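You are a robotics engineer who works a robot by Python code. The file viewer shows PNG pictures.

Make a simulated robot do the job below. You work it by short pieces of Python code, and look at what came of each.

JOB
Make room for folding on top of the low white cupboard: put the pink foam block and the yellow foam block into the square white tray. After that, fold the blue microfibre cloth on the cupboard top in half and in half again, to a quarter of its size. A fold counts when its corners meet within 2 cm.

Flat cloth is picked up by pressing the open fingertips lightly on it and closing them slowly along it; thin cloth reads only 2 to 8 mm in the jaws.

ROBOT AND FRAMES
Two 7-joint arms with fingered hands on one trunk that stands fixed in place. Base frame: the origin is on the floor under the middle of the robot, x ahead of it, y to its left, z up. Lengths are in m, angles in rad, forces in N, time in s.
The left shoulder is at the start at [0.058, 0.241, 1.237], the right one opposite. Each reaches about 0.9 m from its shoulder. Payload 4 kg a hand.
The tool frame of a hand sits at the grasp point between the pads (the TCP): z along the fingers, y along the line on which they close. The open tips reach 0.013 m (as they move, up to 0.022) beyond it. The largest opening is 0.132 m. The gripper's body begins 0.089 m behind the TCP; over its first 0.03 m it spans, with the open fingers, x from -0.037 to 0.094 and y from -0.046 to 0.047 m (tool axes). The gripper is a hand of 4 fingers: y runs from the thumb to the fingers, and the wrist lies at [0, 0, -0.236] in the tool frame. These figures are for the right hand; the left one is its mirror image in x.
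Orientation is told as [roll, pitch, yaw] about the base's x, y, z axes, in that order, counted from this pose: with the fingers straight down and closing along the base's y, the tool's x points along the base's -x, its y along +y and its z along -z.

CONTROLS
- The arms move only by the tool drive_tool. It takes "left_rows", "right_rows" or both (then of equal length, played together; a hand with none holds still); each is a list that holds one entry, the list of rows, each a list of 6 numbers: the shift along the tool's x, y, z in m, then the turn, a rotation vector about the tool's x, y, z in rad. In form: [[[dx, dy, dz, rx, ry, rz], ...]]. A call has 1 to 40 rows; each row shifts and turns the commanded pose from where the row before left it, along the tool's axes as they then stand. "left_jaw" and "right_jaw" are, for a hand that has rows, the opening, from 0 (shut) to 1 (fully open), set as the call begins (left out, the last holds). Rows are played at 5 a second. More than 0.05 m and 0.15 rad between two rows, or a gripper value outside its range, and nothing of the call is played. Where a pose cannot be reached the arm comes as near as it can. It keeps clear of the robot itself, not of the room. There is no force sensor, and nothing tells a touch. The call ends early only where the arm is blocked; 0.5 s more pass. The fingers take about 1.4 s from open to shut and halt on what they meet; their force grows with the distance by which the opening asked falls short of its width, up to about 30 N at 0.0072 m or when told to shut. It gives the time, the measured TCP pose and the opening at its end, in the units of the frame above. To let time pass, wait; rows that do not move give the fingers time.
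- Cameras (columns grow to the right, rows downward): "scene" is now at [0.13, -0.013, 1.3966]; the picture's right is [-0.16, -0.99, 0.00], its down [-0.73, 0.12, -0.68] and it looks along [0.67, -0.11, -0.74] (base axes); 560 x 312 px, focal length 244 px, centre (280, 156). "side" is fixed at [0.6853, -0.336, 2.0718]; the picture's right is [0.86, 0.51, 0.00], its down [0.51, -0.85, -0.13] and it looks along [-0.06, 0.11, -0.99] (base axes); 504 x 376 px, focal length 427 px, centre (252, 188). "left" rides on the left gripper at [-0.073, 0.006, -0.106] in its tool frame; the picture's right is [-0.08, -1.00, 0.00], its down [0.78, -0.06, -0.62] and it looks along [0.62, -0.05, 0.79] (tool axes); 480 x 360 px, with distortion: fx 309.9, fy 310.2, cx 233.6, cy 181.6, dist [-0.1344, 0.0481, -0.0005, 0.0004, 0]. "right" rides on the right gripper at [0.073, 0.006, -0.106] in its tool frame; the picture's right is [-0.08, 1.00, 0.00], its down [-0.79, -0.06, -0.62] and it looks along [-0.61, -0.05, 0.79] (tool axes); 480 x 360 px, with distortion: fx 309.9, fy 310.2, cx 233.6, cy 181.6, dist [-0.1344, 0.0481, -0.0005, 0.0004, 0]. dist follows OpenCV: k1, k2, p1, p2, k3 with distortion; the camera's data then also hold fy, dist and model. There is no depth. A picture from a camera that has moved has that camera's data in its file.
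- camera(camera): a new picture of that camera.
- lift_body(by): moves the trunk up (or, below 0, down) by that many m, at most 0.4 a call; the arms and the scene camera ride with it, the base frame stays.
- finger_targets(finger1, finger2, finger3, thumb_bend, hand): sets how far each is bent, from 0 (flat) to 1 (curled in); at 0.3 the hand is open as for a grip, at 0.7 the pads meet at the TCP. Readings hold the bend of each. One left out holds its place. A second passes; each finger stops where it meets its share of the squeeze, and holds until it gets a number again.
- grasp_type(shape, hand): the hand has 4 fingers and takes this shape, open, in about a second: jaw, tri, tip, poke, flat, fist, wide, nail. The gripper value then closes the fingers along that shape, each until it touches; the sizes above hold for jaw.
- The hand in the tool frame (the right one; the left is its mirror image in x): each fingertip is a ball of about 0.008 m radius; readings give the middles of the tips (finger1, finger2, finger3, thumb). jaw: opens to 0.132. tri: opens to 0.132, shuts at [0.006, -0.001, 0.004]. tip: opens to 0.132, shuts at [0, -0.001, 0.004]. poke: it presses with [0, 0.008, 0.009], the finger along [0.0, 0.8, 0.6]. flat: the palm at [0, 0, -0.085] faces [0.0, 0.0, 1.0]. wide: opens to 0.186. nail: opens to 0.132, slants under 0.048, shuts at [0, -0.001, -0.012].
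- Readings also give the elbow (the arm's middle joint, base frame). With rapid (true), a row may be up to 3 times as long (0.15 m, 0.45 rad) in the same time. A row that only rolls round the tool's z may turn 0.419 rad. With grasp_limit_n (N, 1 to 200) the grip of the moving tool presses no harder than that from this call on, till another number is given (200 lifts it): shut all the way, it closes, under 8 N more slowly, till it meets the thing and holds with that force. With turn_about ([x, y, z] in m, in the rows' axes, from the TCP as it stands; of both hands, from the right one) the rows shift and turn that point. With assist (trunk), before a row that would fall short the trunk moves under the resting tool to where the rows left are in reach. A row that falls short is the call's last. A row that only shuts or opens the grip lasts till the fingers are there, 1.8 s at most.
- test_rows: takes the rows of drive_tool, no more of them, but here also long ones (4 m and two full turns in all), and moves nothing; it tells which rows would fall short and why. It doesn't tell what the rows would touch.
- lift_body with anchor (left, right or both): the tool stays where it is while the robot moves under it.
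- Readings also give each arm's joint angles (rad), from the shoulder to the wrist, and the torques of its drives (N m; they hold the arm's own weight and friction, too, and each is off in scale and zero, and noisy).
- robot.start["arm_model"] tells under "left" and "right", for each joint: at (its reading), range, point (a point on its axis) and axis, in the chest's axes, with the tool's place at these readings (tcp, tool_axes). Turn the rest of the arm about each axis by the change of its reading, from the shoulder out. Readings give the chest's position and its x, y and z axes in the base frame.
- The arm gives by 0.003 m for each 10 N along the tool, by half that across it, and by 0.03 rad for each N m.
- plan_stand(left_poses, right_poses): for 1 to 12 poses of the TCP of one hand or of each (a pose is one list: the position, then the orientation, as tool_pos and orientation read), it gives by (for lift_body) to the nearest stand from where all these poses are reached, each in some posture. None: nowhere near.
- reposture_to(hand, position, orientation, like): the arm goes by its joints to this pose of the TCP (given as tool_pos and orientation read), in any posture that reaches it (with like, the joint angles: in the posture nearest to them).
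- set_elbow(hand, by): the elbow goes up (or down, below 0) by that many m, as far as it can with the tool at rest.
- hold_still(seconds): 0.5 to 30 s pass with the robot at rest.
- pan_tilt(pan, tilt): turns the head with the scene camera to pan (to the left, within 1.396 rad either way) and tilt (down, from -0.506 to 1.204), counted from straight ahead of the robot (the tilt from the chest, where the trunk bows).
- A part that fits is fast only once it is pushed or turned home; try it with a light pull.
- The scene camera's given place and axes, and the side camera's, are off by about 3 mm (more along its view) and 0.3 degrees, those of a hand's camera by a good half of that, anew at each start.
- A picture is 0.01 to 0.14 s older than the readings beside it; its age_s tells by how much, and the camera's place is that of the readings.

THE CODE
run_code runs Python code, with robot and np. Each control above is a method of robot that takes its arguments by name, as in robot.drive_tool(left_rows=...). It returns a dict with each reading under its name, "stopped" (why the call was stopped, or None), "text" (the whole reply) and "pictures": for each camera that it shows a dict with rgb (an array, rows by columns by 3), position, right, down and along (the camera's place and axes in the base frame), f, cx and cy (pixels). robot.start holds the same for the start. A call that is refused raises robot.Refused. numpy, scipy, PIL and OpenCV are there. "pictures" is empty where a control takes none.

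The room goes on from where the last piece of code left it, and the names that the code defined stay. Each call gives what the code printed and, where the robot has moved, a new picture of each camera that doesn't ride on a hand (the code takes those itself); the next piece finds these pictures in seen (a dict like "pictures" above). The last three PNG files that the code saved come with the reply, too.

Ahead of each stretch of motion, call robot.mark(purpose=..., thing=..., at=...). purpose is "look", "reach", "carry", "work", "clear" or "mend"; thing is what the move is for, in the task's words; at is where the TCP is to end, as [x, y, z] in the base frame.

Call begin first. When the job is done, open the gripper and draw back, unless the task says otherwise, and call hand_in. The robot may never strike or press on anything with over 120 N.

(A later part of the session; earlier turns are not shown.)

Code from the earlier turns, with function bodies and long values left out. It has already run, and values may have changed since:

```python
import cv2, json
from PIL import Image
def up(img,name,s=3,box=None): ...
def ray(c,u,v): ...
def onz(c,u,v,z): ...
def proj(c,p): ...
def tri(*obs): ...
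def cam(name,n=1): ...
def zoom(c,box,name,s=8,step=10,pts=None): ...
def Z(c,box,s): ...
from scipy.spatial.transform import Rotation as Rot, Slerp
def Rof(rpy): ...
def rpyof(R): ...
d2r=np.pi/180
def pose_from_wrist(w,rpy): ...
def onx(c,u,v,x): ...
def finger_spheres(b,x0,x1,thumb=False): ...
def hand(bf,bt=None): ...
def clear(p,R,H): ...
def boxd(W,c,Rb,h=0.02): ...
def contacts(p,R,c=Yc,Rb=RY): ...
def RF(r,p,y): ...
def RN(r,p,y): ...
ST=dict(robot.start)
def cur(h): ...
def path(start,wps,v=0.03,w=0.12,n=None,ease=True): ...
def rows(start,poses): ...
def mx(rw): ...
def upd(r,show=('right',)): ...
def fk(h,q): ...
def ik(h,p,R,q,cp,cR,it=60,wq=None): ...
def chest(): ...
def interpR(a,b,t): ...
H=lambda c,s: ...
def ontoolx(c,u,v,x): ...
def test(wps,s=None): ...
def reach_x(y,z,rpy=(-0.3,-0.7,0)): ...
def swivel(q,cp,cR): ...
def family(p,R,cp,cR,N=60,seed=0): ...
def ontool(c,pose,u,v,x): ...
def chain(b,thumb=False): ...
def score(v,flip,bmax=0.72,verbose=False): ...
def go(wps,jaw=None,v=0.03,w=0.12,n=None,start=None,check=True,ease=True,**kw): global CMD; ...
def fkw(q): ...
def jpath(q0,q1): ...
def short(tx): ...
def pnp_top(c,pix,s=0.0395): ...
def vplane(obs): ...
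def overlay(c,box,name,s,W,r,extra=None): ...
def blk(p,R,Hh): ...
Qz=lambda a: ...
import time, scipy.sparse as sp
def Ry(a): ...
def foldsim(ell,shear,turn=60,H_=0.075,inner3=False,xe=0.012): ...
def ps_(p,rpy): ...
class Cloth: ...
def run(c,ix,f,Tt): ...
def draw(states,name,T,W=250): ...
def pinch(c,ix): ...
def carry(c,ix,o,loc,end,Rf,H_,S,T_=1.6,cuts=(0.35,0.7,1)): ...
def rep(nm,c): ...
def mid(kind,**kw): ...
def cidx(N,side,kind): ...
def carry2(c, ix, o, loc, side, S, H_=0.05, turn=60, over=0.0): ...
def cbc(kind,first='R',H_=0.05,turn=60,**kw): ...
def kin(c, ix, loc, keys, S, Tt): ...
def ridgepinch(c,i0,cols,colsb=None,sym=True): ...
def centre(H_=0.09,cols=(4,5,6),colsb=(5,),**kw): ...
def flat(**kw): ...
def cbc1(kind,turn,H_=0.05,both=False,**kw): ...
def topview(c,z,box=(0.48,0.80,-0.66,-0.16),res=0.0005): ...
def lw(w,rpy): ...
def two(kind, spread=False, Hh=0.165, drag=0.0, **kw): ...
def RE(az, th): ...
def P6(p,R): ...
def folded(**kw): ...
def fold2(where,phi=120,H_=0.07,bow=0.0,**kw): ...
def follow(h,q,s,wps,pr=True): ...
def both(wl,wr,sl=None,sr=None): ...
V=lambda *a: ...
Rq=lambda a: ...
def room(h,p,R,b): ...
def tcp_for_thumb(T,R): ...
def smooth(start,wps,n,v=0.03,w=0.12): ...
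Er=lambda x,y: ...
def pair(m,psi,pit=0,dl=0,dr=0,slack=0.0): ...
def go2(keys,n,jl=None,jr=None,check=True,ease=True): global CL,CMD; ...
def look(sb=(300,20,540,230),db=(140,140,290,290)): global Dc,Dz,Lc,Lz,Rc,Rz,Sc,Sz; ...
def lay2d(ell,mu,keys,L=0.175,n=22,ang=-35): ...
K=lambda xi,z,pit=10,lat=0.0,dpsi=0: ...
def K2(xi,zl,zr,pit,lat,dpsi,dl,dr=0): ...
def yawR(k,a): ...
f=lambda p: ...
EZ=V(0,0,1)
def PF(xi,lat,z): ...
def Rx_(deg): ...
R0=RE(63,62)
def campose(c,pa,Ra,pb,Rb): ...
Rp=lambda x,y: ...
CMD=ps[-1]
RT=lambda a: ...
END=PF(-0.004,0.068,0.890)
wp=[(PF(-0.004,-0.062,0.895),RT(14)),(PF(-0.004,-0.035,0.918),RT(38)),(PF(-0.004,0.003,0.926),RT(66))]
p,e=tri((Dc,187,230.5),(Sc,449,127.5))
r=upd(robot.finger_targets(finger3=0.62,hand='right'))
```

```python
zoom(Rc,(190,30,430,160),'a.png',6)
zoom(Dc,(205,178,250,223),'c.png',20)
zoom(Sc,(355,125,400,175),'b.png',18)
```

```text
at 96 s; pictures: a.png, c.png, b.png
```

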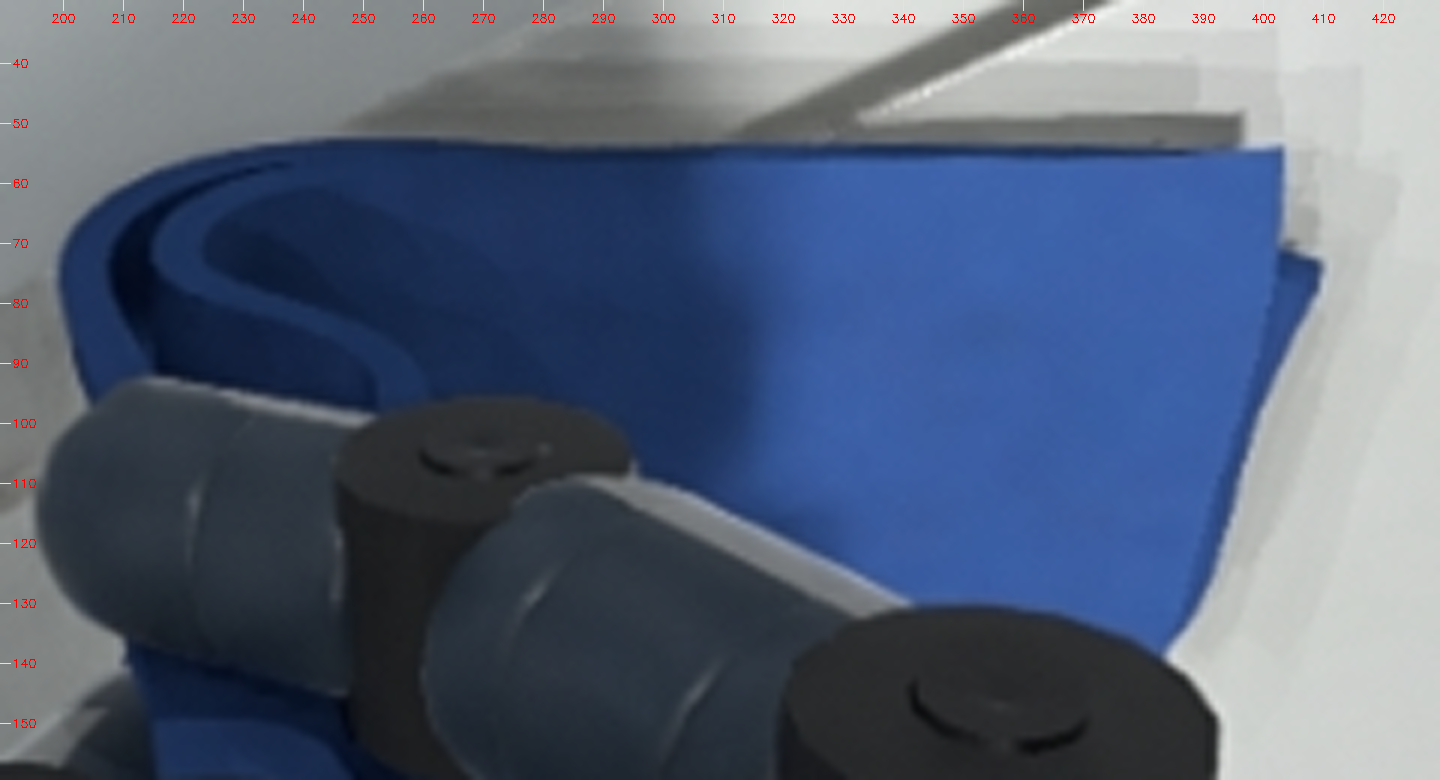

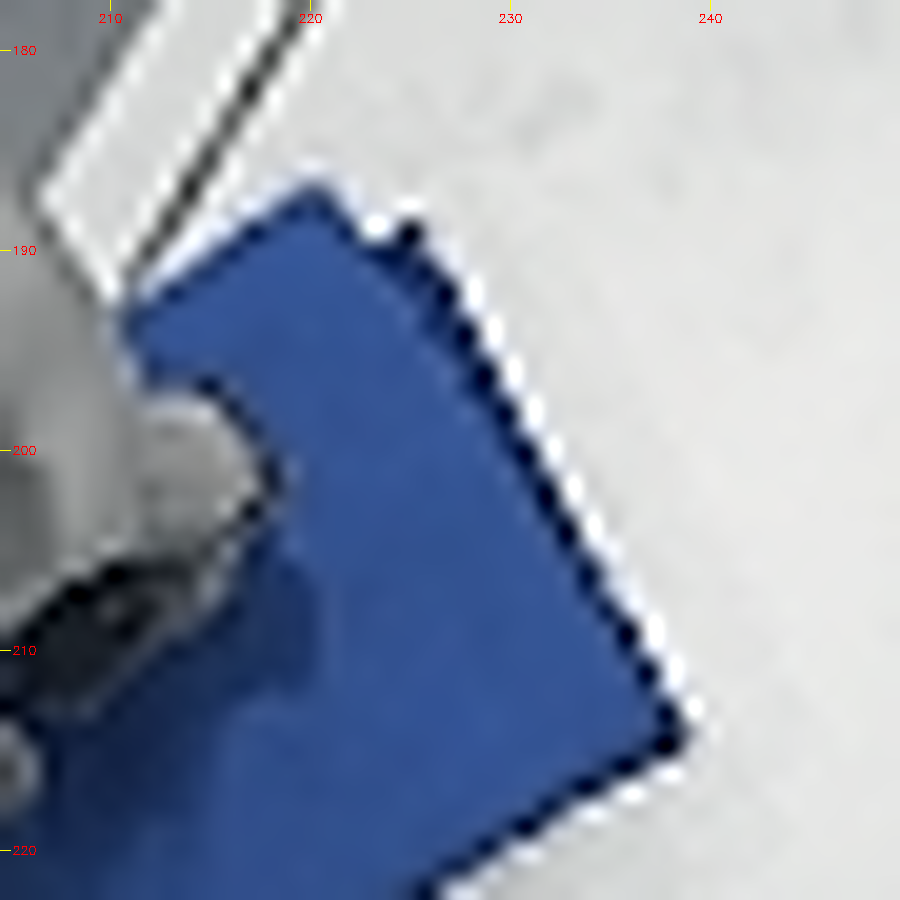

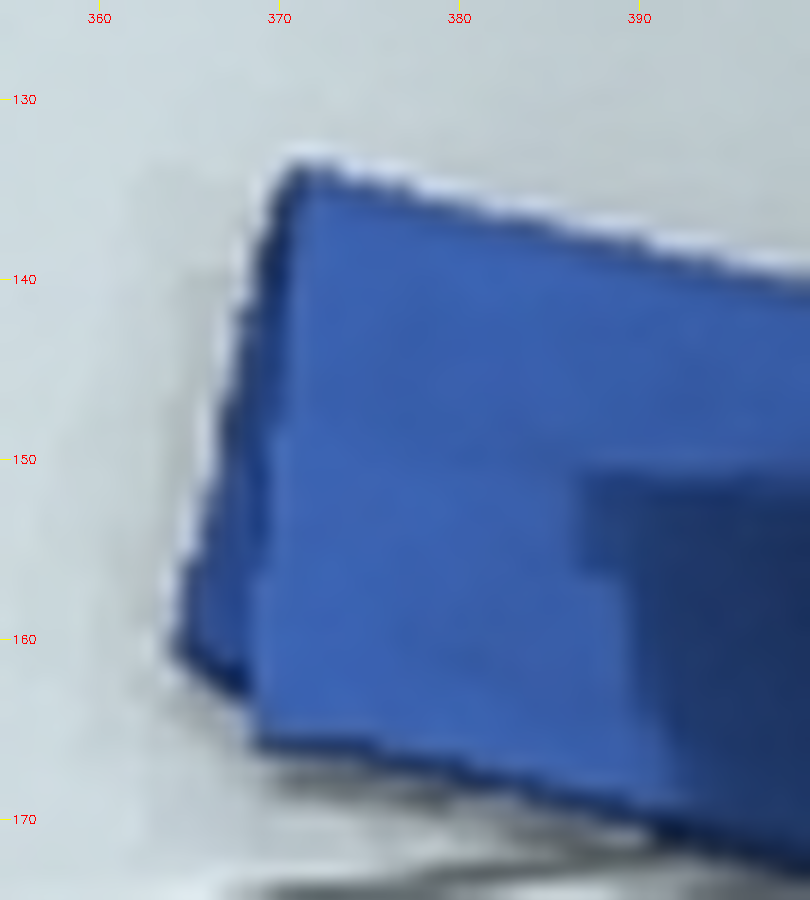

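```python
for nm,h_,s_,d_ in (('TL',(403.3,54),(368.6,165.7),(220.2,186.3)),('BL',(410,73),(364,160.5),(225.2,188.4))):
    for tag,o in (('h+s',((Rc,)+h_,(Sc,)+s_)),('h+d',((Rc,)+h_,(Dc,)+d_)),('s+d',((Sc,)+s_,(Dc,)+d_))):
        p,e=tri(*o);print(nm,tag,p,e,f(p))
    for z in (0.858,0.862,0.866): p=onz(Rc,*h_,z);print('   hand z',z,p.round(4),f(p))
p,e=tri((Sc,371,133.5),(Dc,239,214.5));print('CL',p,e,f(p))
for a in ((245,53),(300,54),(350,55)): p=onz(Rc,*a,0.861);print('open edge',p.round(4),f(p))
for a in ((225,222.5),(210,232)): p=onz(Dc,*a,0.865);print('crease',p.round(4),f(p))
p,e=tri(Rz(1340,533),(Dc,195,230));print('CR',p,e,f(p))
p,e=tri(Rz(1340,533),(Sc,442,123));print('CR',p,e,f(p))
```

```text
TL h+s [ 0.532  -0.243   0.8625] [0.0002, 0.0002] (-0.0215, 0.0905)
TL h+d [ 0.5271 -0.246   0.8723] [0.0005, 0.0005] (-0.0249, 0.0859)
TL s+d [ 0.528  -0.2436  0.8652] [0.0029, 0.0029] (-0.025, 0.0885)
   hand z 0.858 [ 0.5346 -0.2417  0.858 ] (-0.0195, 0.0927)
   hand z 0.862 [ 0.5325 -0.2428  0.862 ] (-0.0211, 0.0909)
   hand z 0.866 [ 0.5303 -0.2438  0.866 ] (-0.0227, 0.0891)
BL h+s [ 0.5472 -0.2405  0.8603] [0.0011, 0.0011] (-0.0083, 0.0986)
BL h+d [ 0.5417 -0.2433  0.8674] [0.0006, 0.0006] (-0.0124, 0.0939)
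BL s+d [ 0.5435 -0.241   0.8641] [0.0033, 0.0033] (-0.0116, 0.0967)
   hand z 0.858 [ 0.5473 -0.2402  0.858 ] (-0.0083, 0.0989)
   hand z 0.862 [ 0.5449 -0.2413  0.862 ] (-0.0102, 0.097)
   hand z 0.866 [ 0.5425 -0.2424  0.866 ] (-0.012, 0.0951)
CL [ 0.6153 -0.2855  0.8686] [0.0025, 0.0025] (0.0717, 0.0823)
open edge [ 0.4956 -0.3183  0.861 ] (-0.027, 0.0071)
open edge [ 0.5093 -0.2924  0.861 ] (-0.024, 0.0363)
open edge [ 0.5214 -0.2686  0.861 ] (-0.0217, 0.0628)
crease [ 0.5913 -0.3269  0.865 ] (0.0649, 0.035)
crease [ 0.5689 -0.3712  0.865 ] (0.0607, -0.0145)
CR [ 0.5444 -0.3788  0.9466] [0.007, 0.007] (0.0409, -0.0307)
CR [ 0.5435 -0.3686  0.9487] [0.001, 0.001] (0.0362, -0.0216)
at 96 s; pictures: none, as the robot has not moved
```

```python
def fold2b(phi=105,H_=0.066,**kw):
    c=folded(**kw);N=c.N;S=[];L=c.h*(N-1)
    k0=c.corners().copy()
    cells=[(1,1),(1,2),(2,1)]
    ix=[i*N+j for i,j in cells]+[(N-1-i)*N+j for i,j in cells];o=c.x[ix].mean(0);loc=c.x[ix]-o
    def pose(t):
        p=o+np.array([0,-2*o[1]*(1-np.cos(np.pi*t))/2-0.003*t,H_*np.sin(np.pi*t)+0.028*t])
        return loc@Rot.from_euler('x',-phi*d2r*min(1,t*1.1)).as_matrix().T+p
    a=0
    for b in (0.5,1): run(c,ix,lambda t:pose(a+(b-a)*t),0.8);S.append(c.x.copy());a=b
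    print(kw,'held  BR,BL,TR,TL',(c.corners()*1000).round(0).tolist())
    run(c,[],None,0.8);S.append(c.x.copy());k=c.corners()
    print('   free',(k*1000).round(0).tolist(),'spread',np.linalg.norm(k[:,None]-k[None],axis=2).max().round(3),'crease ends',(c.x[(N//2)*N]-c.x[(N//2)*N+N-1]).round(3))
    return draw(S,'',c.T,250)
t0=time.time()
ims=[fold2b(N=13,ell=e,mu=0.8,muc=0.8,dt=0.0004) for e in (0.010,0.014)]
print(time.time()-t0)
Image.fromarray(np.vstack([np.array(i) for i in ims])).save('a.png')
```

```text
{'N': 13, 'ell': 0.01, 'mu': 0.8, 'muc': 0.8, 'dt': 0.0004} held  BR,BL,TR,TL [[0.0, 65.0, 20.0], [0.0, 93.0, 0.0], [-0.0, 79.0, 47.0], [3.0, 97.0, 0.0]]
   free [[-3.0, 53.0, 13.0], [0.0, 93.0, 0.0], [2.0, 94.0, 6.0], [3.0, 98.0, 0.0]] spread 0.047 crease ends [-0.053 -0.005  0.037]
{'N': 13, 'ell': 0.014, 'mu': 0.8, 'muc': 0.8, 'dt': 0.0004} held  BR,BL,TR,TL [[1.0, 65.0, 51.0], [0.0, 93.0, 0.0], [0.0, 70.0, 49.0], [2.0, 97.0, 3.0]]
   free [[0.0, 28.0, 12.0], [0.0, 93.0, 0.0], [-2.0, 40.0, 14.0], [3.0, 99.0, 0.0]] spread 0.072 crease ends [-0.004 -0.058  0.021]
13.421028852462769
at 96 s; pictures: a.png
```

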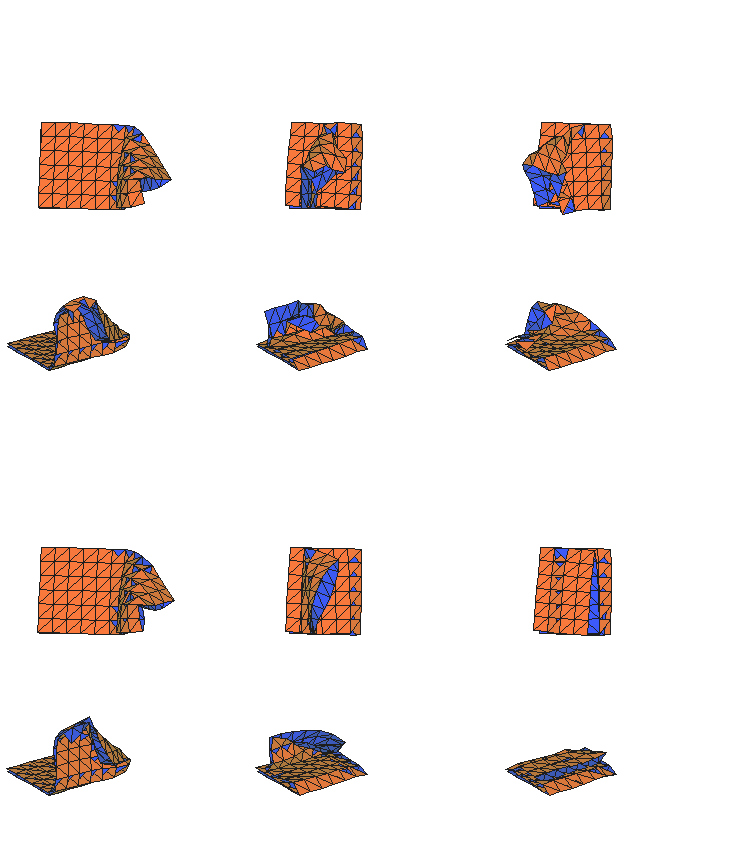

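```python
EX2=V(np.cos(27*d2r),-np.sin(27*d2r),0);EY2=V(np.sin(27*d2r),np.cos(27*d2r),0)
M2=V(0.5398,-0.2415,0)
def P2(xi,lat,z): return M2+EX2*xi+EY2*lat+EZ*z
g=lambda p:(round(float((p-M2)@EX2),4),round(float((p-M2)@EY2),4),round(float(p[2]),4))
def RF(t,yaw=0): return Rot.from_rotvec(-EX2*t*d2r).as_matrix()@RE(63+yaw,0)
print(g(cur('right')[0]),g(CMD[0]),g(V(0.5434,-0.2708,0.899)), RF(50)[:,2])
wp=[(P2(0.013,-0.062,0.921),RF(24,3)),(P2(0.012,-0.033,0.904),RF(47,5))]
robot.mark(purpose='work',thing='blue microfibre cloth',at=[0.5434,-0.2708,0.899])
r=go(wp,v=0.012,w=0.09,start=CMD)
print(ST['right_fingertips'],g(cur('right')[0]))
look((310,80,460,200),(170,160,270,260))
```

```text
(0.0178, -0.0906, 0.927) (0.0188, -0.0906, 0.926) (0.0165, -0.0245, 0.899) [-0.3477769  -0.6825506  -0.64278761]
t 98.7 stopped None
right [0.5341, -0.2754, 0.9052] [-46.6   3.6 -23.6] gap 0.0081 bend [0.76, 0.67, 0.62, 0.7] 
  q [2.478, 0.295, 0.717, 1.667, -1.103, -1.752, -0.218] elbow [0.4361, -0.3214, 1.2385] 
  tq [15.53, 1.06, 3.41, -3.12, -0.12, -0.7, -0.09]
rows (11, np.float64(0.007), np.float64(0.083)) err [-0.0014  0.001   0.0012] [ 0.2 -0.2 -0. ] ["right joints allow a turn about the tool's z of: [3.665, -2.793]"]
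[[0.0221, -0.0052, 0.0004], [0.0002, 0.0125, 0.0066], [-0.023, 0.0213, 0.0044], [-0.0005, -0.0077, 0.0031]] (0.0103, -0.0328, 0.9052)
at 99 s; pictures: scene, side, a.png, b.png, c.png
```

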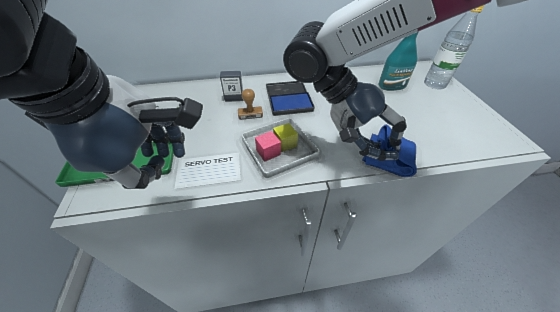

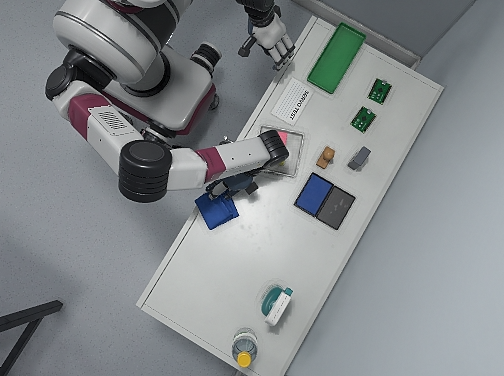

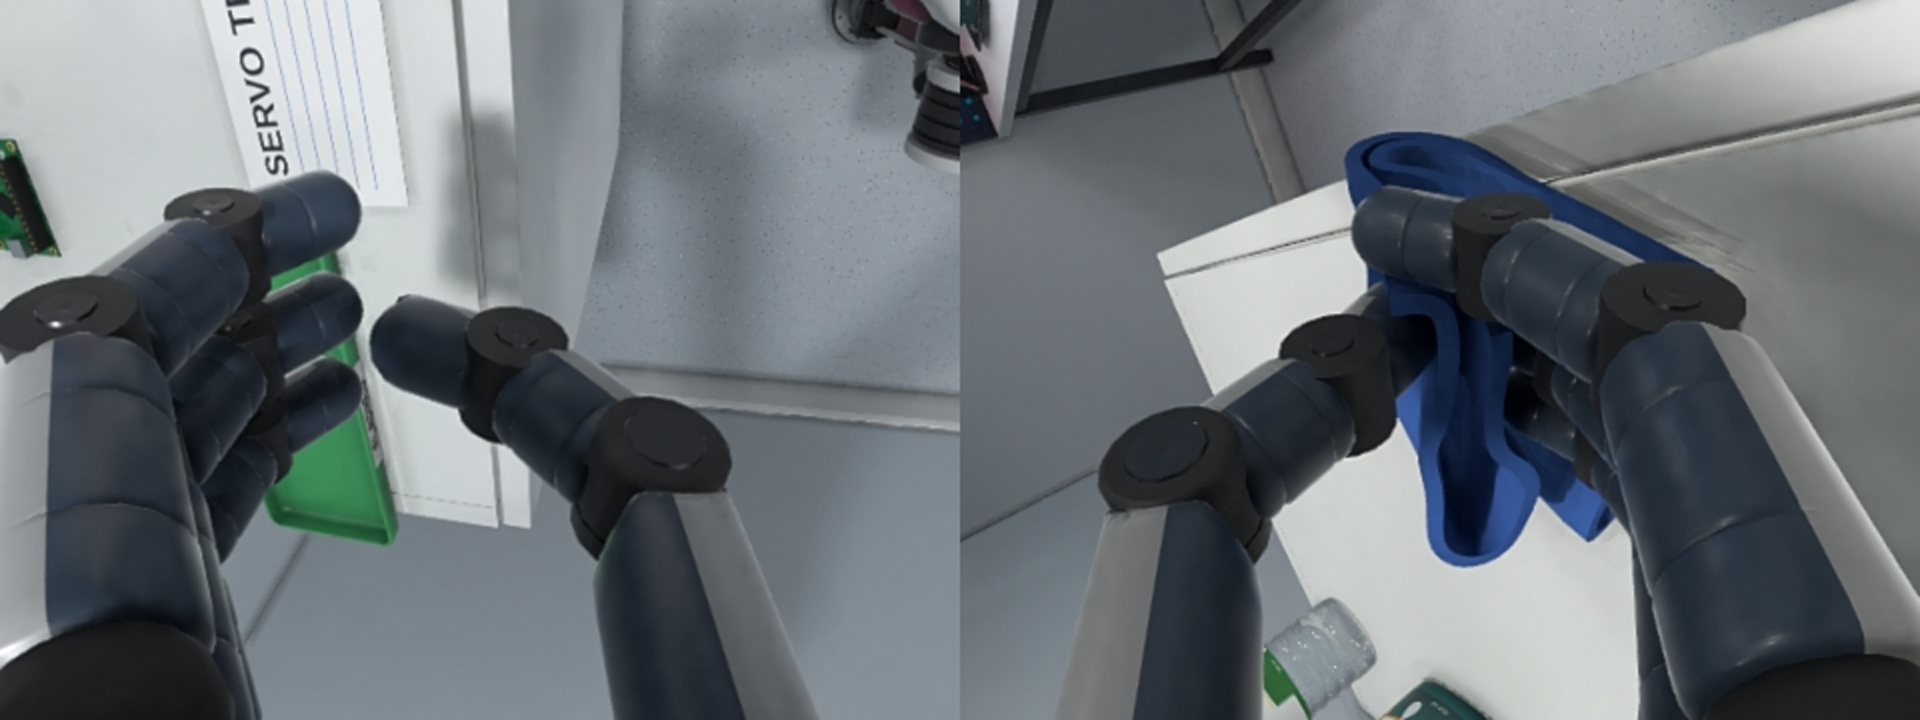

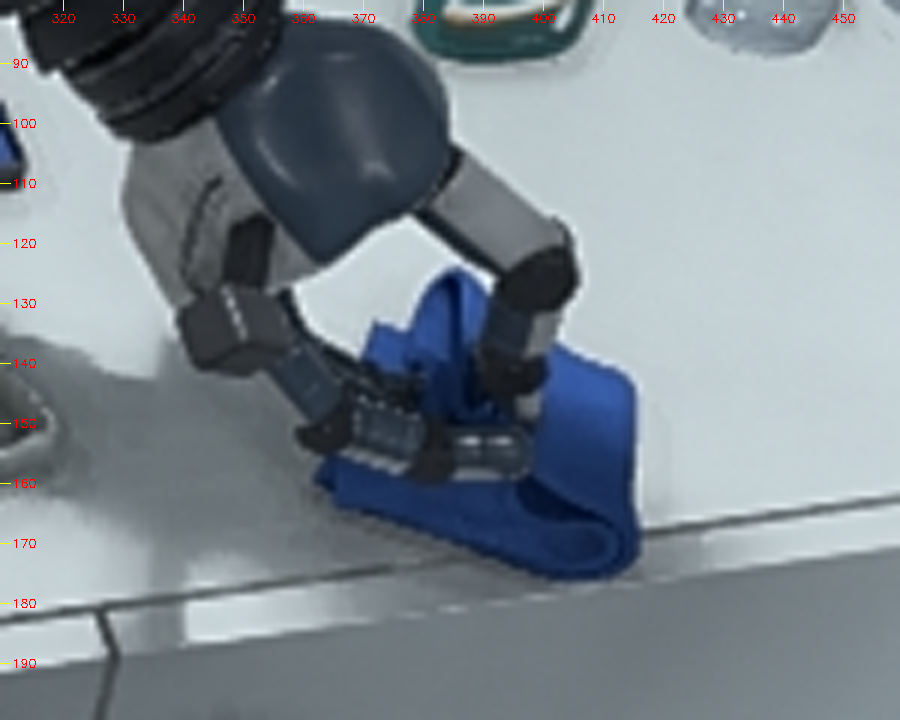

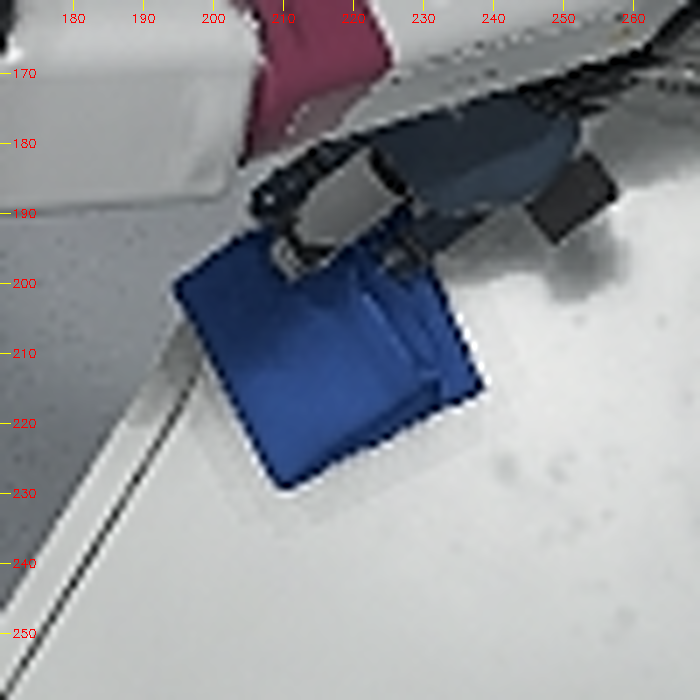

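```python
Sc=cam('scene',6);Dc=cam('side',6);Rc=cam('right',3)
zoom(Sc,(352,118,424,182),'b.png',16)
zoom(Dc,(190,180,245,235),'c.png',18)
zoom(Rc,(170,50,400,300),'a.png',5)
```

```text
at 99 s; pictures: b.png, c.png, a.png
```

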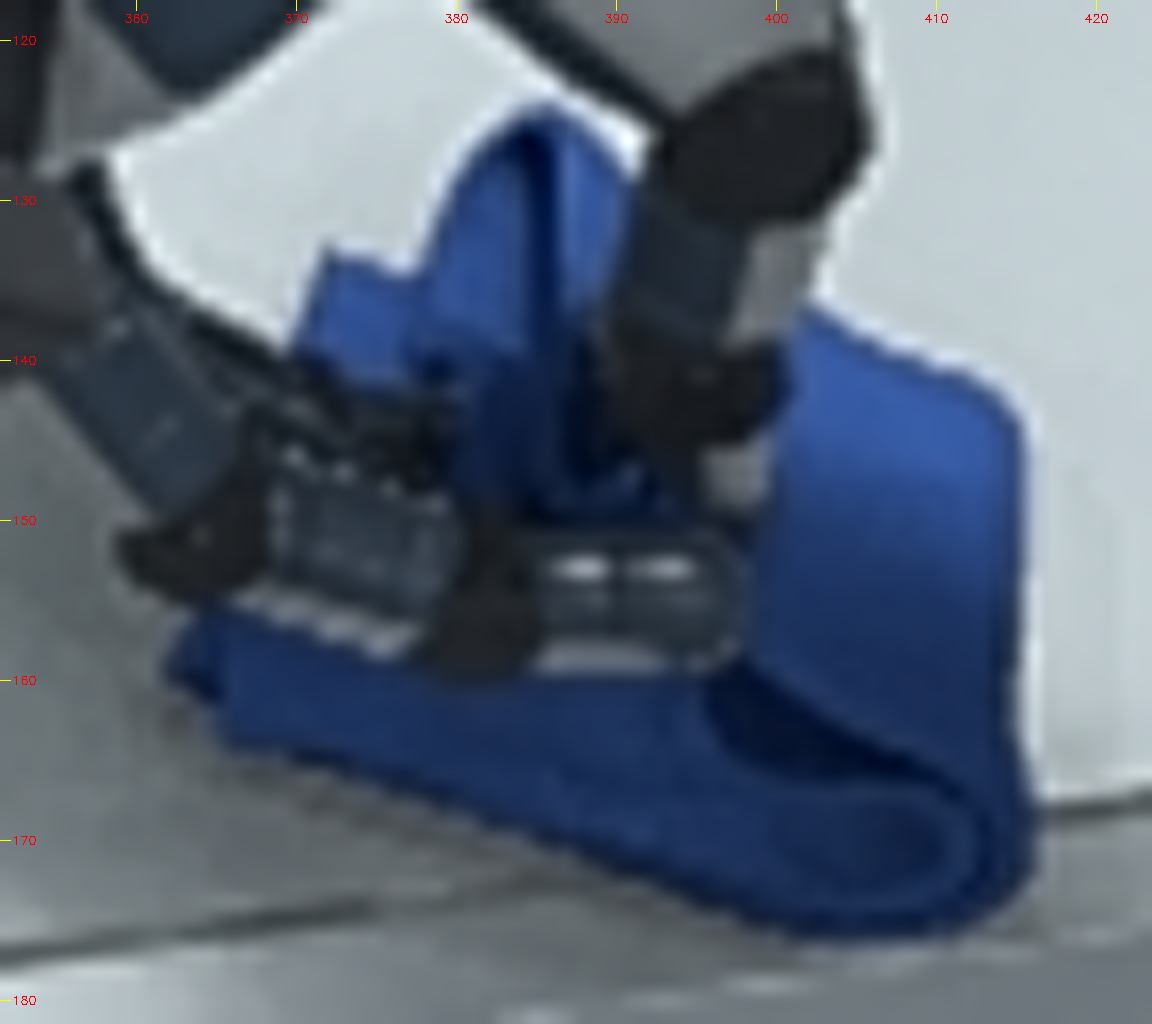

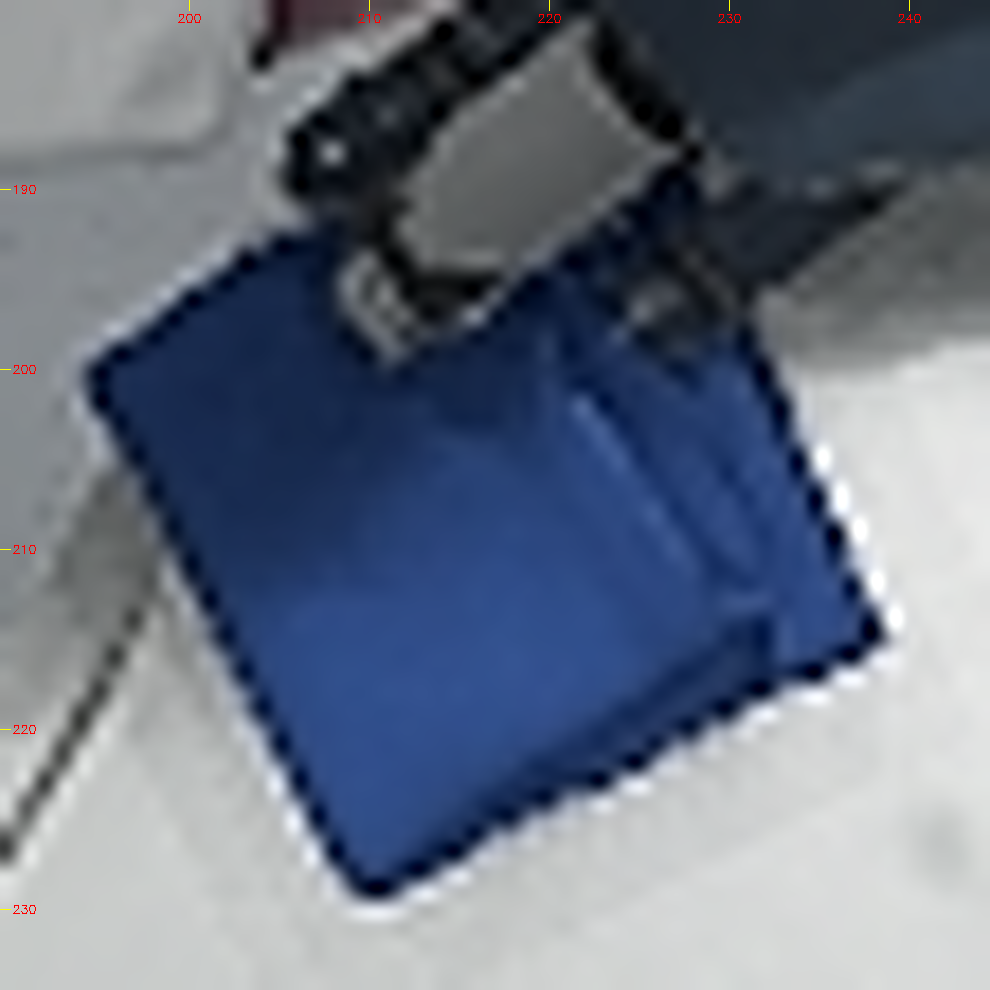

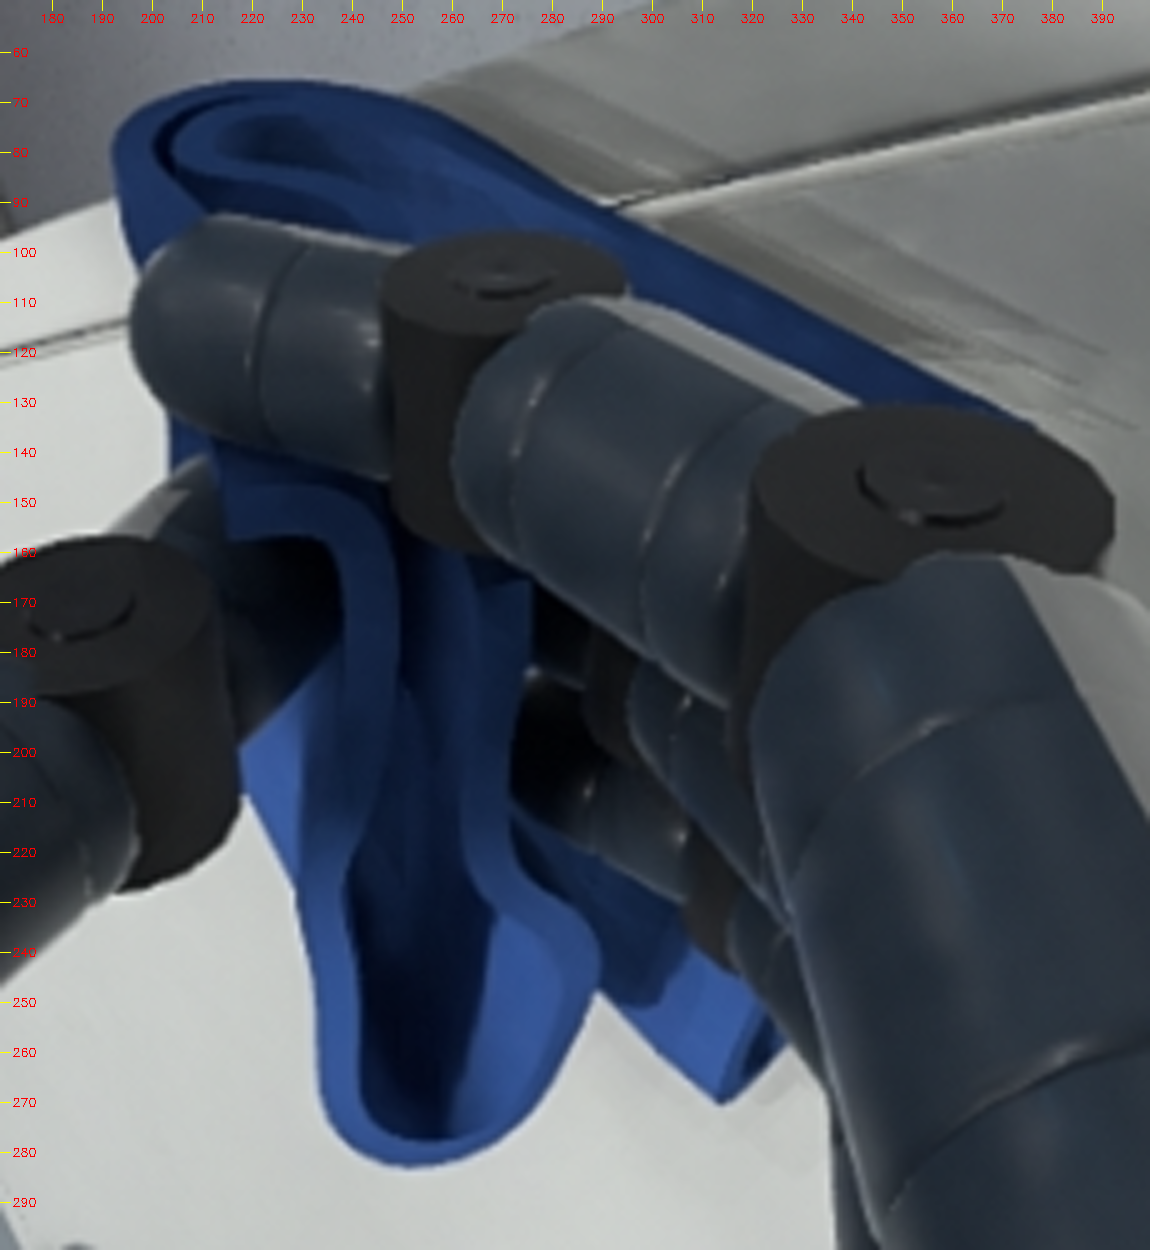

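```python
p1,R1=cur('right')
for nm,s_,z in (('TL',(365.2,163.8),0.8625),('BL',(361.6,159.6),0.8595)):
    print(nm,g(onz(Sc,*s_,z)))
print('prev TL,BL', g(V(0.532,-0.243,0.8625)),g(V(0.5472,-0.2405,0.86)))
for nm,o in (('CL h+s',((Rc,314,270.5),(Sc,372,132.7))),('CL s+d',((Sc,372,132.7),(Dc,238.8,215))),('CR h+s',((Rc,252,281),(Sc,385.7,124.5))),('CR s+d',((Dc,232,213.3),(Sc,385.7,124.5))),('CR h+d',((Dc,232,213.3),(Rc,252,281))),
   ('foldnear h+s',((Rc,200,71),(Sc,416,171))),('foldnear s+d',((Dc,194,200.3),(Sc,416,171))),('foldfar s+d',((Dc,209.5,229.3),(Sc,414.8,143)))):
    p,e=tri(*o);print(nm,g(p),e)
for nm,uv in (('pinch',p1+R1@V(0,0.002,0.004)),('f2',p1+R1@V(0,0.0125,0.0066)),('th',p1+R1@V(0,-0.0077,0.003)),('f3',p1+R1@V(-0.023,0.0213,0.0044))): print(nm,g(uv),proj(Sc,uv).round(1),proj(Dc,uv).round(1),proj(Rc,uv).round(1))
for nm,uv in (('TR',(270,165)),('BR',(215,152)),('Bedge',(243,172))):
    o,d=ray(Rc,*uv)
    print(nm,[(R1.T@(o+d*t-p1)).round(4).tolist() for t in (0.10,0.105,0.11,0.115)])
```

```text
TL (-0.0035, 0.0025, 0.8625)
BL (0.009, 0.01, 0.8595)
prev TL,BL (-0.0063, -0.0049, 0.8625) (0.0061, 0.0043, 0.86)
CL h+s (0.0963, -0.0048, 0.8643) [0.0001, 0.0001]
CL s+d (0.0883, -0.0061, 0.8703) [0.0025, 0.0025]
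CR h+s (0.089, -0.0237, 0.9004) [0.0011, 0.0011]
CR s+d (0.0768, -0.022, 0.9083) [0.0001, 0.0001]
CR h+d (0.0775, -0.0201, 0.9069) [0.0022, 0.0022]
foldnear h+s (-0.0083, -0.0882, 0.8793) [0.0006, 0.0006]
foldnear s+d (-0.0121, -0.0899, 0.8817) [0.0032, 0.0032]
foldfar s+d (0.0791, -0.096, 0.8725) [0.0032, 0.0032]
pinch (0.0101, -0.0343, 0.901) [390.4 150. ] [215.6 195.4] [241.7 155.1]
f2 (0.0092, -0.0291, 0.8916) [386.  153.1] [217.3 194.5] [266.  150.3]
th (0.011, -0.0402, 0.9087) [395.  147.6] [213.7 196.5] [218.8 157.9]
f3 (0.0314, -0.0201, 0.8853) [380.7 146.7] [224.4 199.7] [285.8 193.2]
TR [[0.0144, 0.0114, -0.0247], [0.0115, 0.0117, -0.0206], [0.0086, 0.0121, -0.0166], [0.0057, 0.0125, -0.0125]]
BR [[0.0189, -0.006, -0.022], [0.0162, -0.0065, -0.0178], [0.0136, -0.007, -0.0136], [0.0109, -0.0075, -0.0094]]
Bedge [[0.0129, 0.0026, -0.0255], [0.0099, 0.0025, -0.0215], [0.0069, 0.0024, -0.0175], [0.004, 0.0024, -0.0134]]
at 99 s; pictures: none, as the robot has not moved
```

```python
for b in (0.3,0.45,0.55,0.62,0.67,0.76): print(b,np.round(chain(b,False),4).tolist())
class Two:
    def __init__(s,par,N=20,L=0.187,th=0.0035,dt=0.0002):
        s.par=np.array(par,float);B=len(par);s.N=N;s.h=h=L/(N-1);s.th=th;s.dt=dt
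        u=np.linspace(0,L,N)
        x=np.zeros((B,2*N,2));x[:,:N,0]=0.010-u;x[:,N:,0]=0.0025-u;x[:,N:,1]=th
        s.x=x;s.v=np.zeros_like(x)
        s.a=np.r_[np.arange(N-1),N+np.arange(N-1)];s.b=s.a+1
        D=np.zeros((2*N-2,2*N));D[np.arange(2*N-2),s.a]=-1;D[np.arange(2*N-2),s.b]=1;s.D=D
        D2=np.zeros((2*(N-2),2*N))
        for l in range(2):
            for i in range(N-2): D2[l*(N-2)+i,l*N+i:l*N+i+3]=[1,-2,1]
        s.Q=D2.T@D2;s.kb=(9.81*s.par[:,0]**3/h**4)[:,None,None];s.k=9.81/h*2500
        i=np.arange(2*N)[:,None];s.ok=~((i//N==s.a[None]//N)&(np.abs(i-s.a[None]-0.5)<2));s.cnt=0
    def det(s):
        m=(s.x[:,s.a]+s.x[:,s.b])/2;d=np.linalg.norm(s.x[:,:,None]-m[:,None],axis=3)
        s.c=np.nonzero((d<0.5*s.h+s.th+0.003)&s.ok)
    def step(s,pin=None,caps=None,cv=None):
        x,v,dt=s.x,s.v,s.dt
        if s.cnt%15==0:s.det()
        s.cnt+=1
        d=s.D@x;ln=np.linalg.norm(d,axis=2);u=d/ln[...,None]
        a=-(s.D.T@(u*(s.k*(ln-s.h)+300*((s.D@v)*u).sum(2))[...,None]))-s.kb*(s.Q@(x+0.008*v))-5*v;a[...,1]-=9.81
        B,i,j=s.c;pa=x[B,s.a[j]];e=d[B,j];w=x[B,i]-pa;t=np.clip((w*e).sum(1)/(e*e).sum(1),0,1);r=w-t[:,None]*e;dd=np.linalg.norm(r,axis=1)+1e-9;k=dd<s.th
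        if k.any():
            B,i,j,t,n,dd=B[k],i[k],j[k],t[k,None],r[k]/dd[k,None],dd[k]
            rv=v[B,i]-(1-t)*v[B,s.a[j]]-t*v[B,s.b[j]];vn=(rv*n).sum(1);fn=np.maximum(0,(s.th-dd)*2e5-150*vn);vt=rv-vn[:,None]*n;sp_=np.linalg.norm(vt,axis=1)+1e-12
            F=fn[:,None]*n-vt*(np.minimum(s.par[B,2]*fn,sp_*0.2/dt)/sp_)[:,None]
            np.add.at(a,(B,i),F);np.add.at(a,(B,s.a[j]),-(1-t)*F);np.add.at(a,(B,s.b[j]),-t*F)
        if caps is not None:
            for sel,wts in ((x,None),((x[:,s.a]+x[:,s.b])/2,1)):
                vv=v if wts is None else (v[:,s.a]+v[:,s.b])/2
                A=caps[:,:,0];E=caps[:,:,1]-A;w=sel[:,:,None]-A[:,None];t=np.clip((w*E[:,None]).sum(3)/(E*E).sum(2)[:,None],0,1);r=w-t[...,None]*E[:,None];dd=np.linalg.norm(r,axis=3)
                jm=dd.argmin(2);B,i=np.nonzero(dd.min(2)<0.0098)
                if len(B):
                    j=jm[B,i];n=r[B,i,j]/dd[B,i,j,None];tt=t[B,i,j,None];rv=vv[B,i]-(1-tt)*cv[B,j,0]-tt*cv[B,j,1];vn=(rv*n).sum(1)
                    fn=np.maximum(0,np.minimum(0.0098-dd[B,i,j],0.001)*2e5-150*vn);vt=rv-vn[:,None]*n;sp_=np.linalg.norm(vt,axis=1)+1e-12
                    F=fn[:,None]*n-vt*(np.minimum(s.par[B,3]*fn,sp_*0.3/dt)/sp_)[:,None]
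                    if wts is None:a[B,i]+=F
                    else: np.add.at(a,(B,s.a[i]),F/2);np.add.at(a,(B,s.b[i]),F/2)
        v=v+dt*a;jn=np.maximum(0,-x[...,1]/dt-v[...,1]);v[...,1]+=jn;v[...,0]*=np.maximum(0,1-s.par[:,1,None]*jn/(np.abs(v[...,0])+1e-12))
        if pin is not None:v[:,pin[0]]=(pin[1]-x[:,pin[0]])/dt
        s.v=v;s.x=x+dt*v
def T2(lat,z,t):  # tool (y,z) -> plane (lat,height)
    c,s_=np.cos(t*d2r),np.sin(t*d2r);M=np.array([[c,-s_],[-s_,-c]])
    return lambda q:np.array(q)@M.T+[lat,z-0.857]
def caps2(lat,z,t,bf,bt):
    F=T2(lat,z,t);a=F(chain(bf,False));b=F(chain(bt,True))
    return np.array([[a[i],a[i+1]] for i in range(3)]+[[b[i],b[i+1]] for i in range(3)])
def draw2(xs,cs,name,S=3000):
    W,Hh=int(0.16*S),int(0.065*S);im=np.full((Hh*len(xs),W*len(xs[0]),3),255,np.uint8)
    for r_,row in enumerate(xs):
        for c_,x in enumerate(row):
            sub=np.full((Hh,W,3),255,np.uint8);P=lambda q:np.c_[(0.05-q[:,0])*S,Hh-8-q[:,1]*S].astype(np.int32);N=len(x)//2
            if cs is not None:
                for k in cs[r_][c_]: q=P(k);cv2.line(sub,tuple(map(int,q[0])),tuple(map(int,q[1])),(190,190,190),int(0.016*S))
            cv2.polylines(sub,[P(x[:N])],False,(0,0,200),4);cv2.polylines(sub,[P(x[N:])],False,(220,80,0),4);im[r_*Hh:(r_+1)*Hh,c_*W:(c_+1)*W]=sub
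    Image.fromarray(im).save(name)
PAR=[(0.012,0.6,0.6,1.0),(0.012,0.6,1.0,1.5),(0.016,0.6,0.6,1.0),(0.016,0.6,1.0,1.5),(0.014,1,0.5,1.5),(0.014,1,1,1)]
c2=Two(PAR);N=c2.N;ix=[N-3,N-4,2*N-4,2*N-5];o=c2.x[0,[N-3,2*N-4]].mean(0);loc=c2.x[0,ix]-o
t0=time.time();n=7000
for k in range(n):
    t=min(1,(k+1)/n*1.2);t=t*t*(3-2*t);an=-143*d2r*t;M=np.array([[np.cos(an),-np.sin(an)],[np.sin(an),np.cos(an)]])
    p=o+np.array([(-0.034-o[0])*(1-np.cos(np.pi*t))/2,0.048*np.sin(np.pi*t)+(0.044-o[1])*t])
    c2.step(pin=(ix,loc@M.T+p))
print(time.time()-t0,(c2.x[:,[0,N,N-1,2*N-1],0]*1000).round(0))
draw2([c2.x[:3],c2.x[3:]],[[caps2(-0.0328,0.9052,47,0.67,0.7)]*3]*2,'a.png')
```

```text
0.3 [[0.031, -0.088], [0.058, -0.047], [0.073, -0.015], [0.074, 0.005]]
0.45 [[0.031, -0.088], [0.0597, -0.0495], [0.0597, -0.0142], [0.049, 0.005]]
0.55 [[0.031, -0.088], [0.0565, -0.0482], [0.0482, -0.0128], [0.0326, 0.005]]
0.62 [[0.031, -0.088], [0.0526, -0.0464], [0.0392, -0.0118], [0.0212, 0.005]]
0.67 [[0.031, -0.088], [0.0491, -0.0449], [0.0322, -0.0113], [0.0129, 0.005]]
0.76 [[0.031, -0.088], [0.0416, -0.0428], [0.0196, -0.0122], [-0.001, 0.0008]]
6.301145076751709 [[  9.   7. -51. -45.]
 [  9.   6. -51. -45.]
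 [  9.   7. -15. -16.]
 [  9.   6. -15. -16.]
 [ 10.   8. -18. -22.]
 [ 10.   7. -17. -22.]]
at 99 s; pictures: a.png
```

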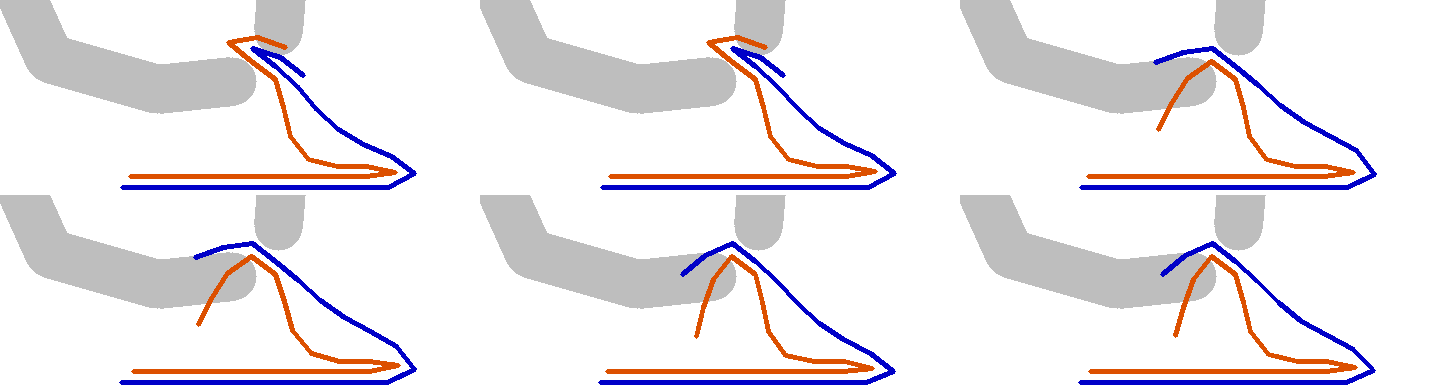

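```python
PAR=[(0.021,0.6,0.6,1.0),(0.021,0.6,1.0,1.5),(0.021,1,1,1),(0.028,0.6,0.6,1.0),(0.028,0.6,1.0,1.5),(0.028,1,1,1)]
c2=Two(PAR);N=c2.N
c2.x[:,N:,0]+=0.0
ix=[N-3,N-4,2*N-4,2*N-5];o=c2.x[0,[N-3,2*N-4]].mean(0);loc=c2.x[0,ix]-o
t0=time.time();n=7000
for k in range(n):
    t=min(1,(k+1)/n*1.2);t=t*t*(3-2*t);an=-147*d2r*t;M=np.array([[np.cos(an),-np.sin(an)],[np.sin(an),np.cos(an)]])
    p=o+np.array([(-0.034-o[0])*(1-np.cos(np.pi*t))/2,0.048*np.sin(np.pi*t)+(0.044-o[1])*t])
    c2.step(pin=(ix,loc@M.T+p))
print(time.time()-t0,(c2.x[:,[0,N,N-1,2*N-1],0]*1000).round(0))
draw2([c2.x[:3],c2.x[3:]],[[caps2(-0.0328,0.9052,47,0.67,0.7)]*3]*2,'a.png')
X0=c2.x.copy()
```

```text
4.35946249961853 [[ 10.  13. -15.  -6.]
 [ 10.  11. -15.  -6.]
 [ 10.  12. -15.  -6.]
 [ 10.  13. -16.  -5.]
 [ 10.  12. -16.  -5.]
 [ 10.  13. -16.  -5.]]
at 99 s; pictures: a.png
```

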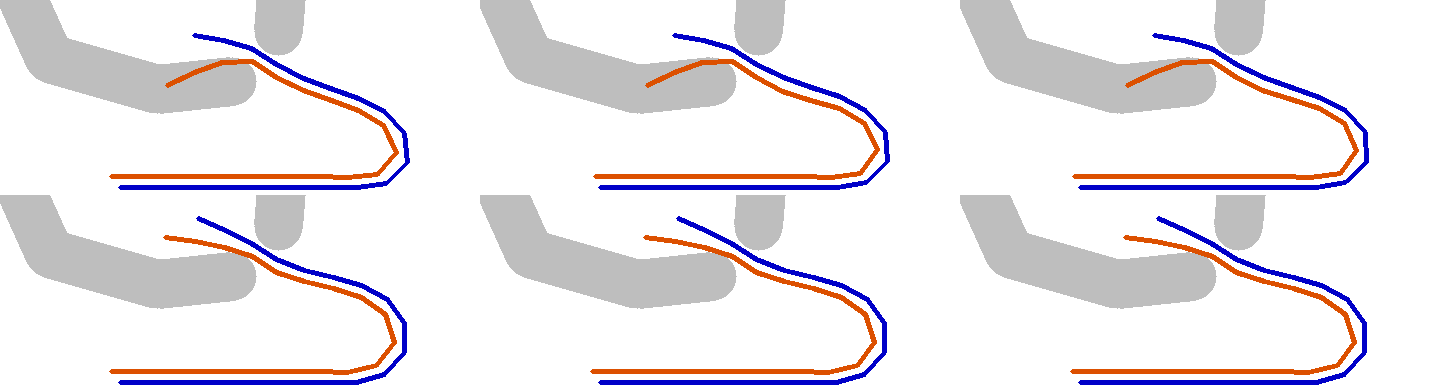

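```python
PAR=[(0.018,0.6,0.6,1.0),(0.018,0.6,1.0,1.5),(0.023,0.6,0.6,1.0),(0.023,0.6,1.0,1.5)]
def relsim(keys,tpin,name=None,snaps=(),par=PAR,bump=None):
    # keys: rows (time,lat,z,tilt,bf,bt)
    c=Two(par);c.x[:]=X0[3];K=np.array(keys,float);B=len(par)
    st=lambda t:[np.interp(t,K[:,0],K[:,j]) for j in range(1,6)]
    def M_(t): a=t*d2r;return np.array([[np.cos(a),-np.sin(a)],[-np.sin(a),-np.cos(a)]])
    s0=st(0);loc=(X0[3][ix]-[s0[0],s0[1]-0.857])@M_(s0[2])
    n=int(K[-1,0]/c.dt);out=[];cs=[];prev=None;sn=[int(a/c.dt) for a in snaps]
    for k in range(0,n,10):
        t=k*c.dt;a=st(t);b=st(t+10*c.dt);ca=caps2(*a)[[1,2,4,5]];cb=caps2(*b)[[1,2,4,5]];cv=np.broadcast_to((cb-ca)/(10*c.dt),(B,)+ca.shape)
        pa=loc@M_(a[2]).T+[a[0],a[1]-0.857];pb=loc@M_(b[2]).T+[b[0],b[1]-0.857]
        for j in range(10):
            w=(j+1)/10
            c.step(pin=(ix,pa+(pb-pa)*w) if t<tpin else None,caps=np.broadcast_to(ca+(cb-ca)*w,(B,)+ca.shape),cv=cv)
        if any(k<=q<k+10 for q in sn): out.append(c.x.copy());cs.append(ca)
    out.append(c.x.copy());cs.append(ca)
    N=c.N;print(name,'BL,TL,BR,TR',(c.x[:,[0,N,N-1,2*N-1],0]*1000).round(0).astype(int).tolist())
    return out,cs
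S0=(0,-0.0328,0.9052,47,0.665,0.68)
strat={
'A':[S0,(0.4,-0.022,0.897,50,0.665,0.68),(0.7,-0.022,0.897,50,0.62,0.62),(1.3,0.03,0.897,50,0.62,0.62),(1.6,0.06,0.9,50,0.62,0.62),(1.9,0.06,0.9,50,0.62,0.62)],
'B':[S0,(0.4,-0.022,0.897,45,0.665,0.68),(0.6,-0.025,0.895,35,0.62,0.62),(1.1,-0.035,0.89,10,0.48,0.48),(1.5,-0.01,0.905,5,0.4,0.4),(1.9,0.0,0.94,5,0.4,0.4)],
'C':[S0,(0.4,-0.022,0.897,50,0.665,0.68),(0.7,-0.022,0.897,50,0.62,0.62),(1.3,0.018,0.93,50,0.62,0.62),(1.6,0.04,0.95,50,0.62,0.62),(1.9,0.04,0.95,50,0.62,0.62)],
'E':[S0,(0.4,-0.026,0.887,22,0.665,0.68),(0.6,-0.026,0.888,22,0.62,0.62),(1.2,-0.012,0.894,15,0.45,0.45),(1.5,0.01,0.905,15,0.4,0.4),(1.9,0.02,0.94,15,0.4,0.4)]}
t0=time.time();res={k:relsim(v,0.4,k,(0.39,0.75,1.1)) for k,v in strat.items()};print(time.time()-t0)
draw2([[o[b] for o in res[k][0]] for k in res for b in (1,3)],[res[k][1] for k in res for b in (1,3)],'a.png',2300)
```

```text
A BL,TL,BR,TR [[10, 14, -1, 23], [10, 15, 8, 24], [10, 14, 18, 37], [10, 15, 31, 44]]
B BL,TL,BR,TR [[10, 14, 0, 17], [10, 14, 8, 23], [10, 13, 0, 20], [10, 14, 8, 22]]
C BL,TL,BR,TR [[10, 16, -3, 25], [10, 15, 5, 24], [10, 14, -17, 24], [10, 14, 10, 25]]
E BL,TL,BR,TR [[10, 14, -13, 4], [10, 14, -10, 4], [10, 13, -15, 6], [10, 14, 15, 31]]
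54.34737944602966
at 99 s; pictures: a.png
```

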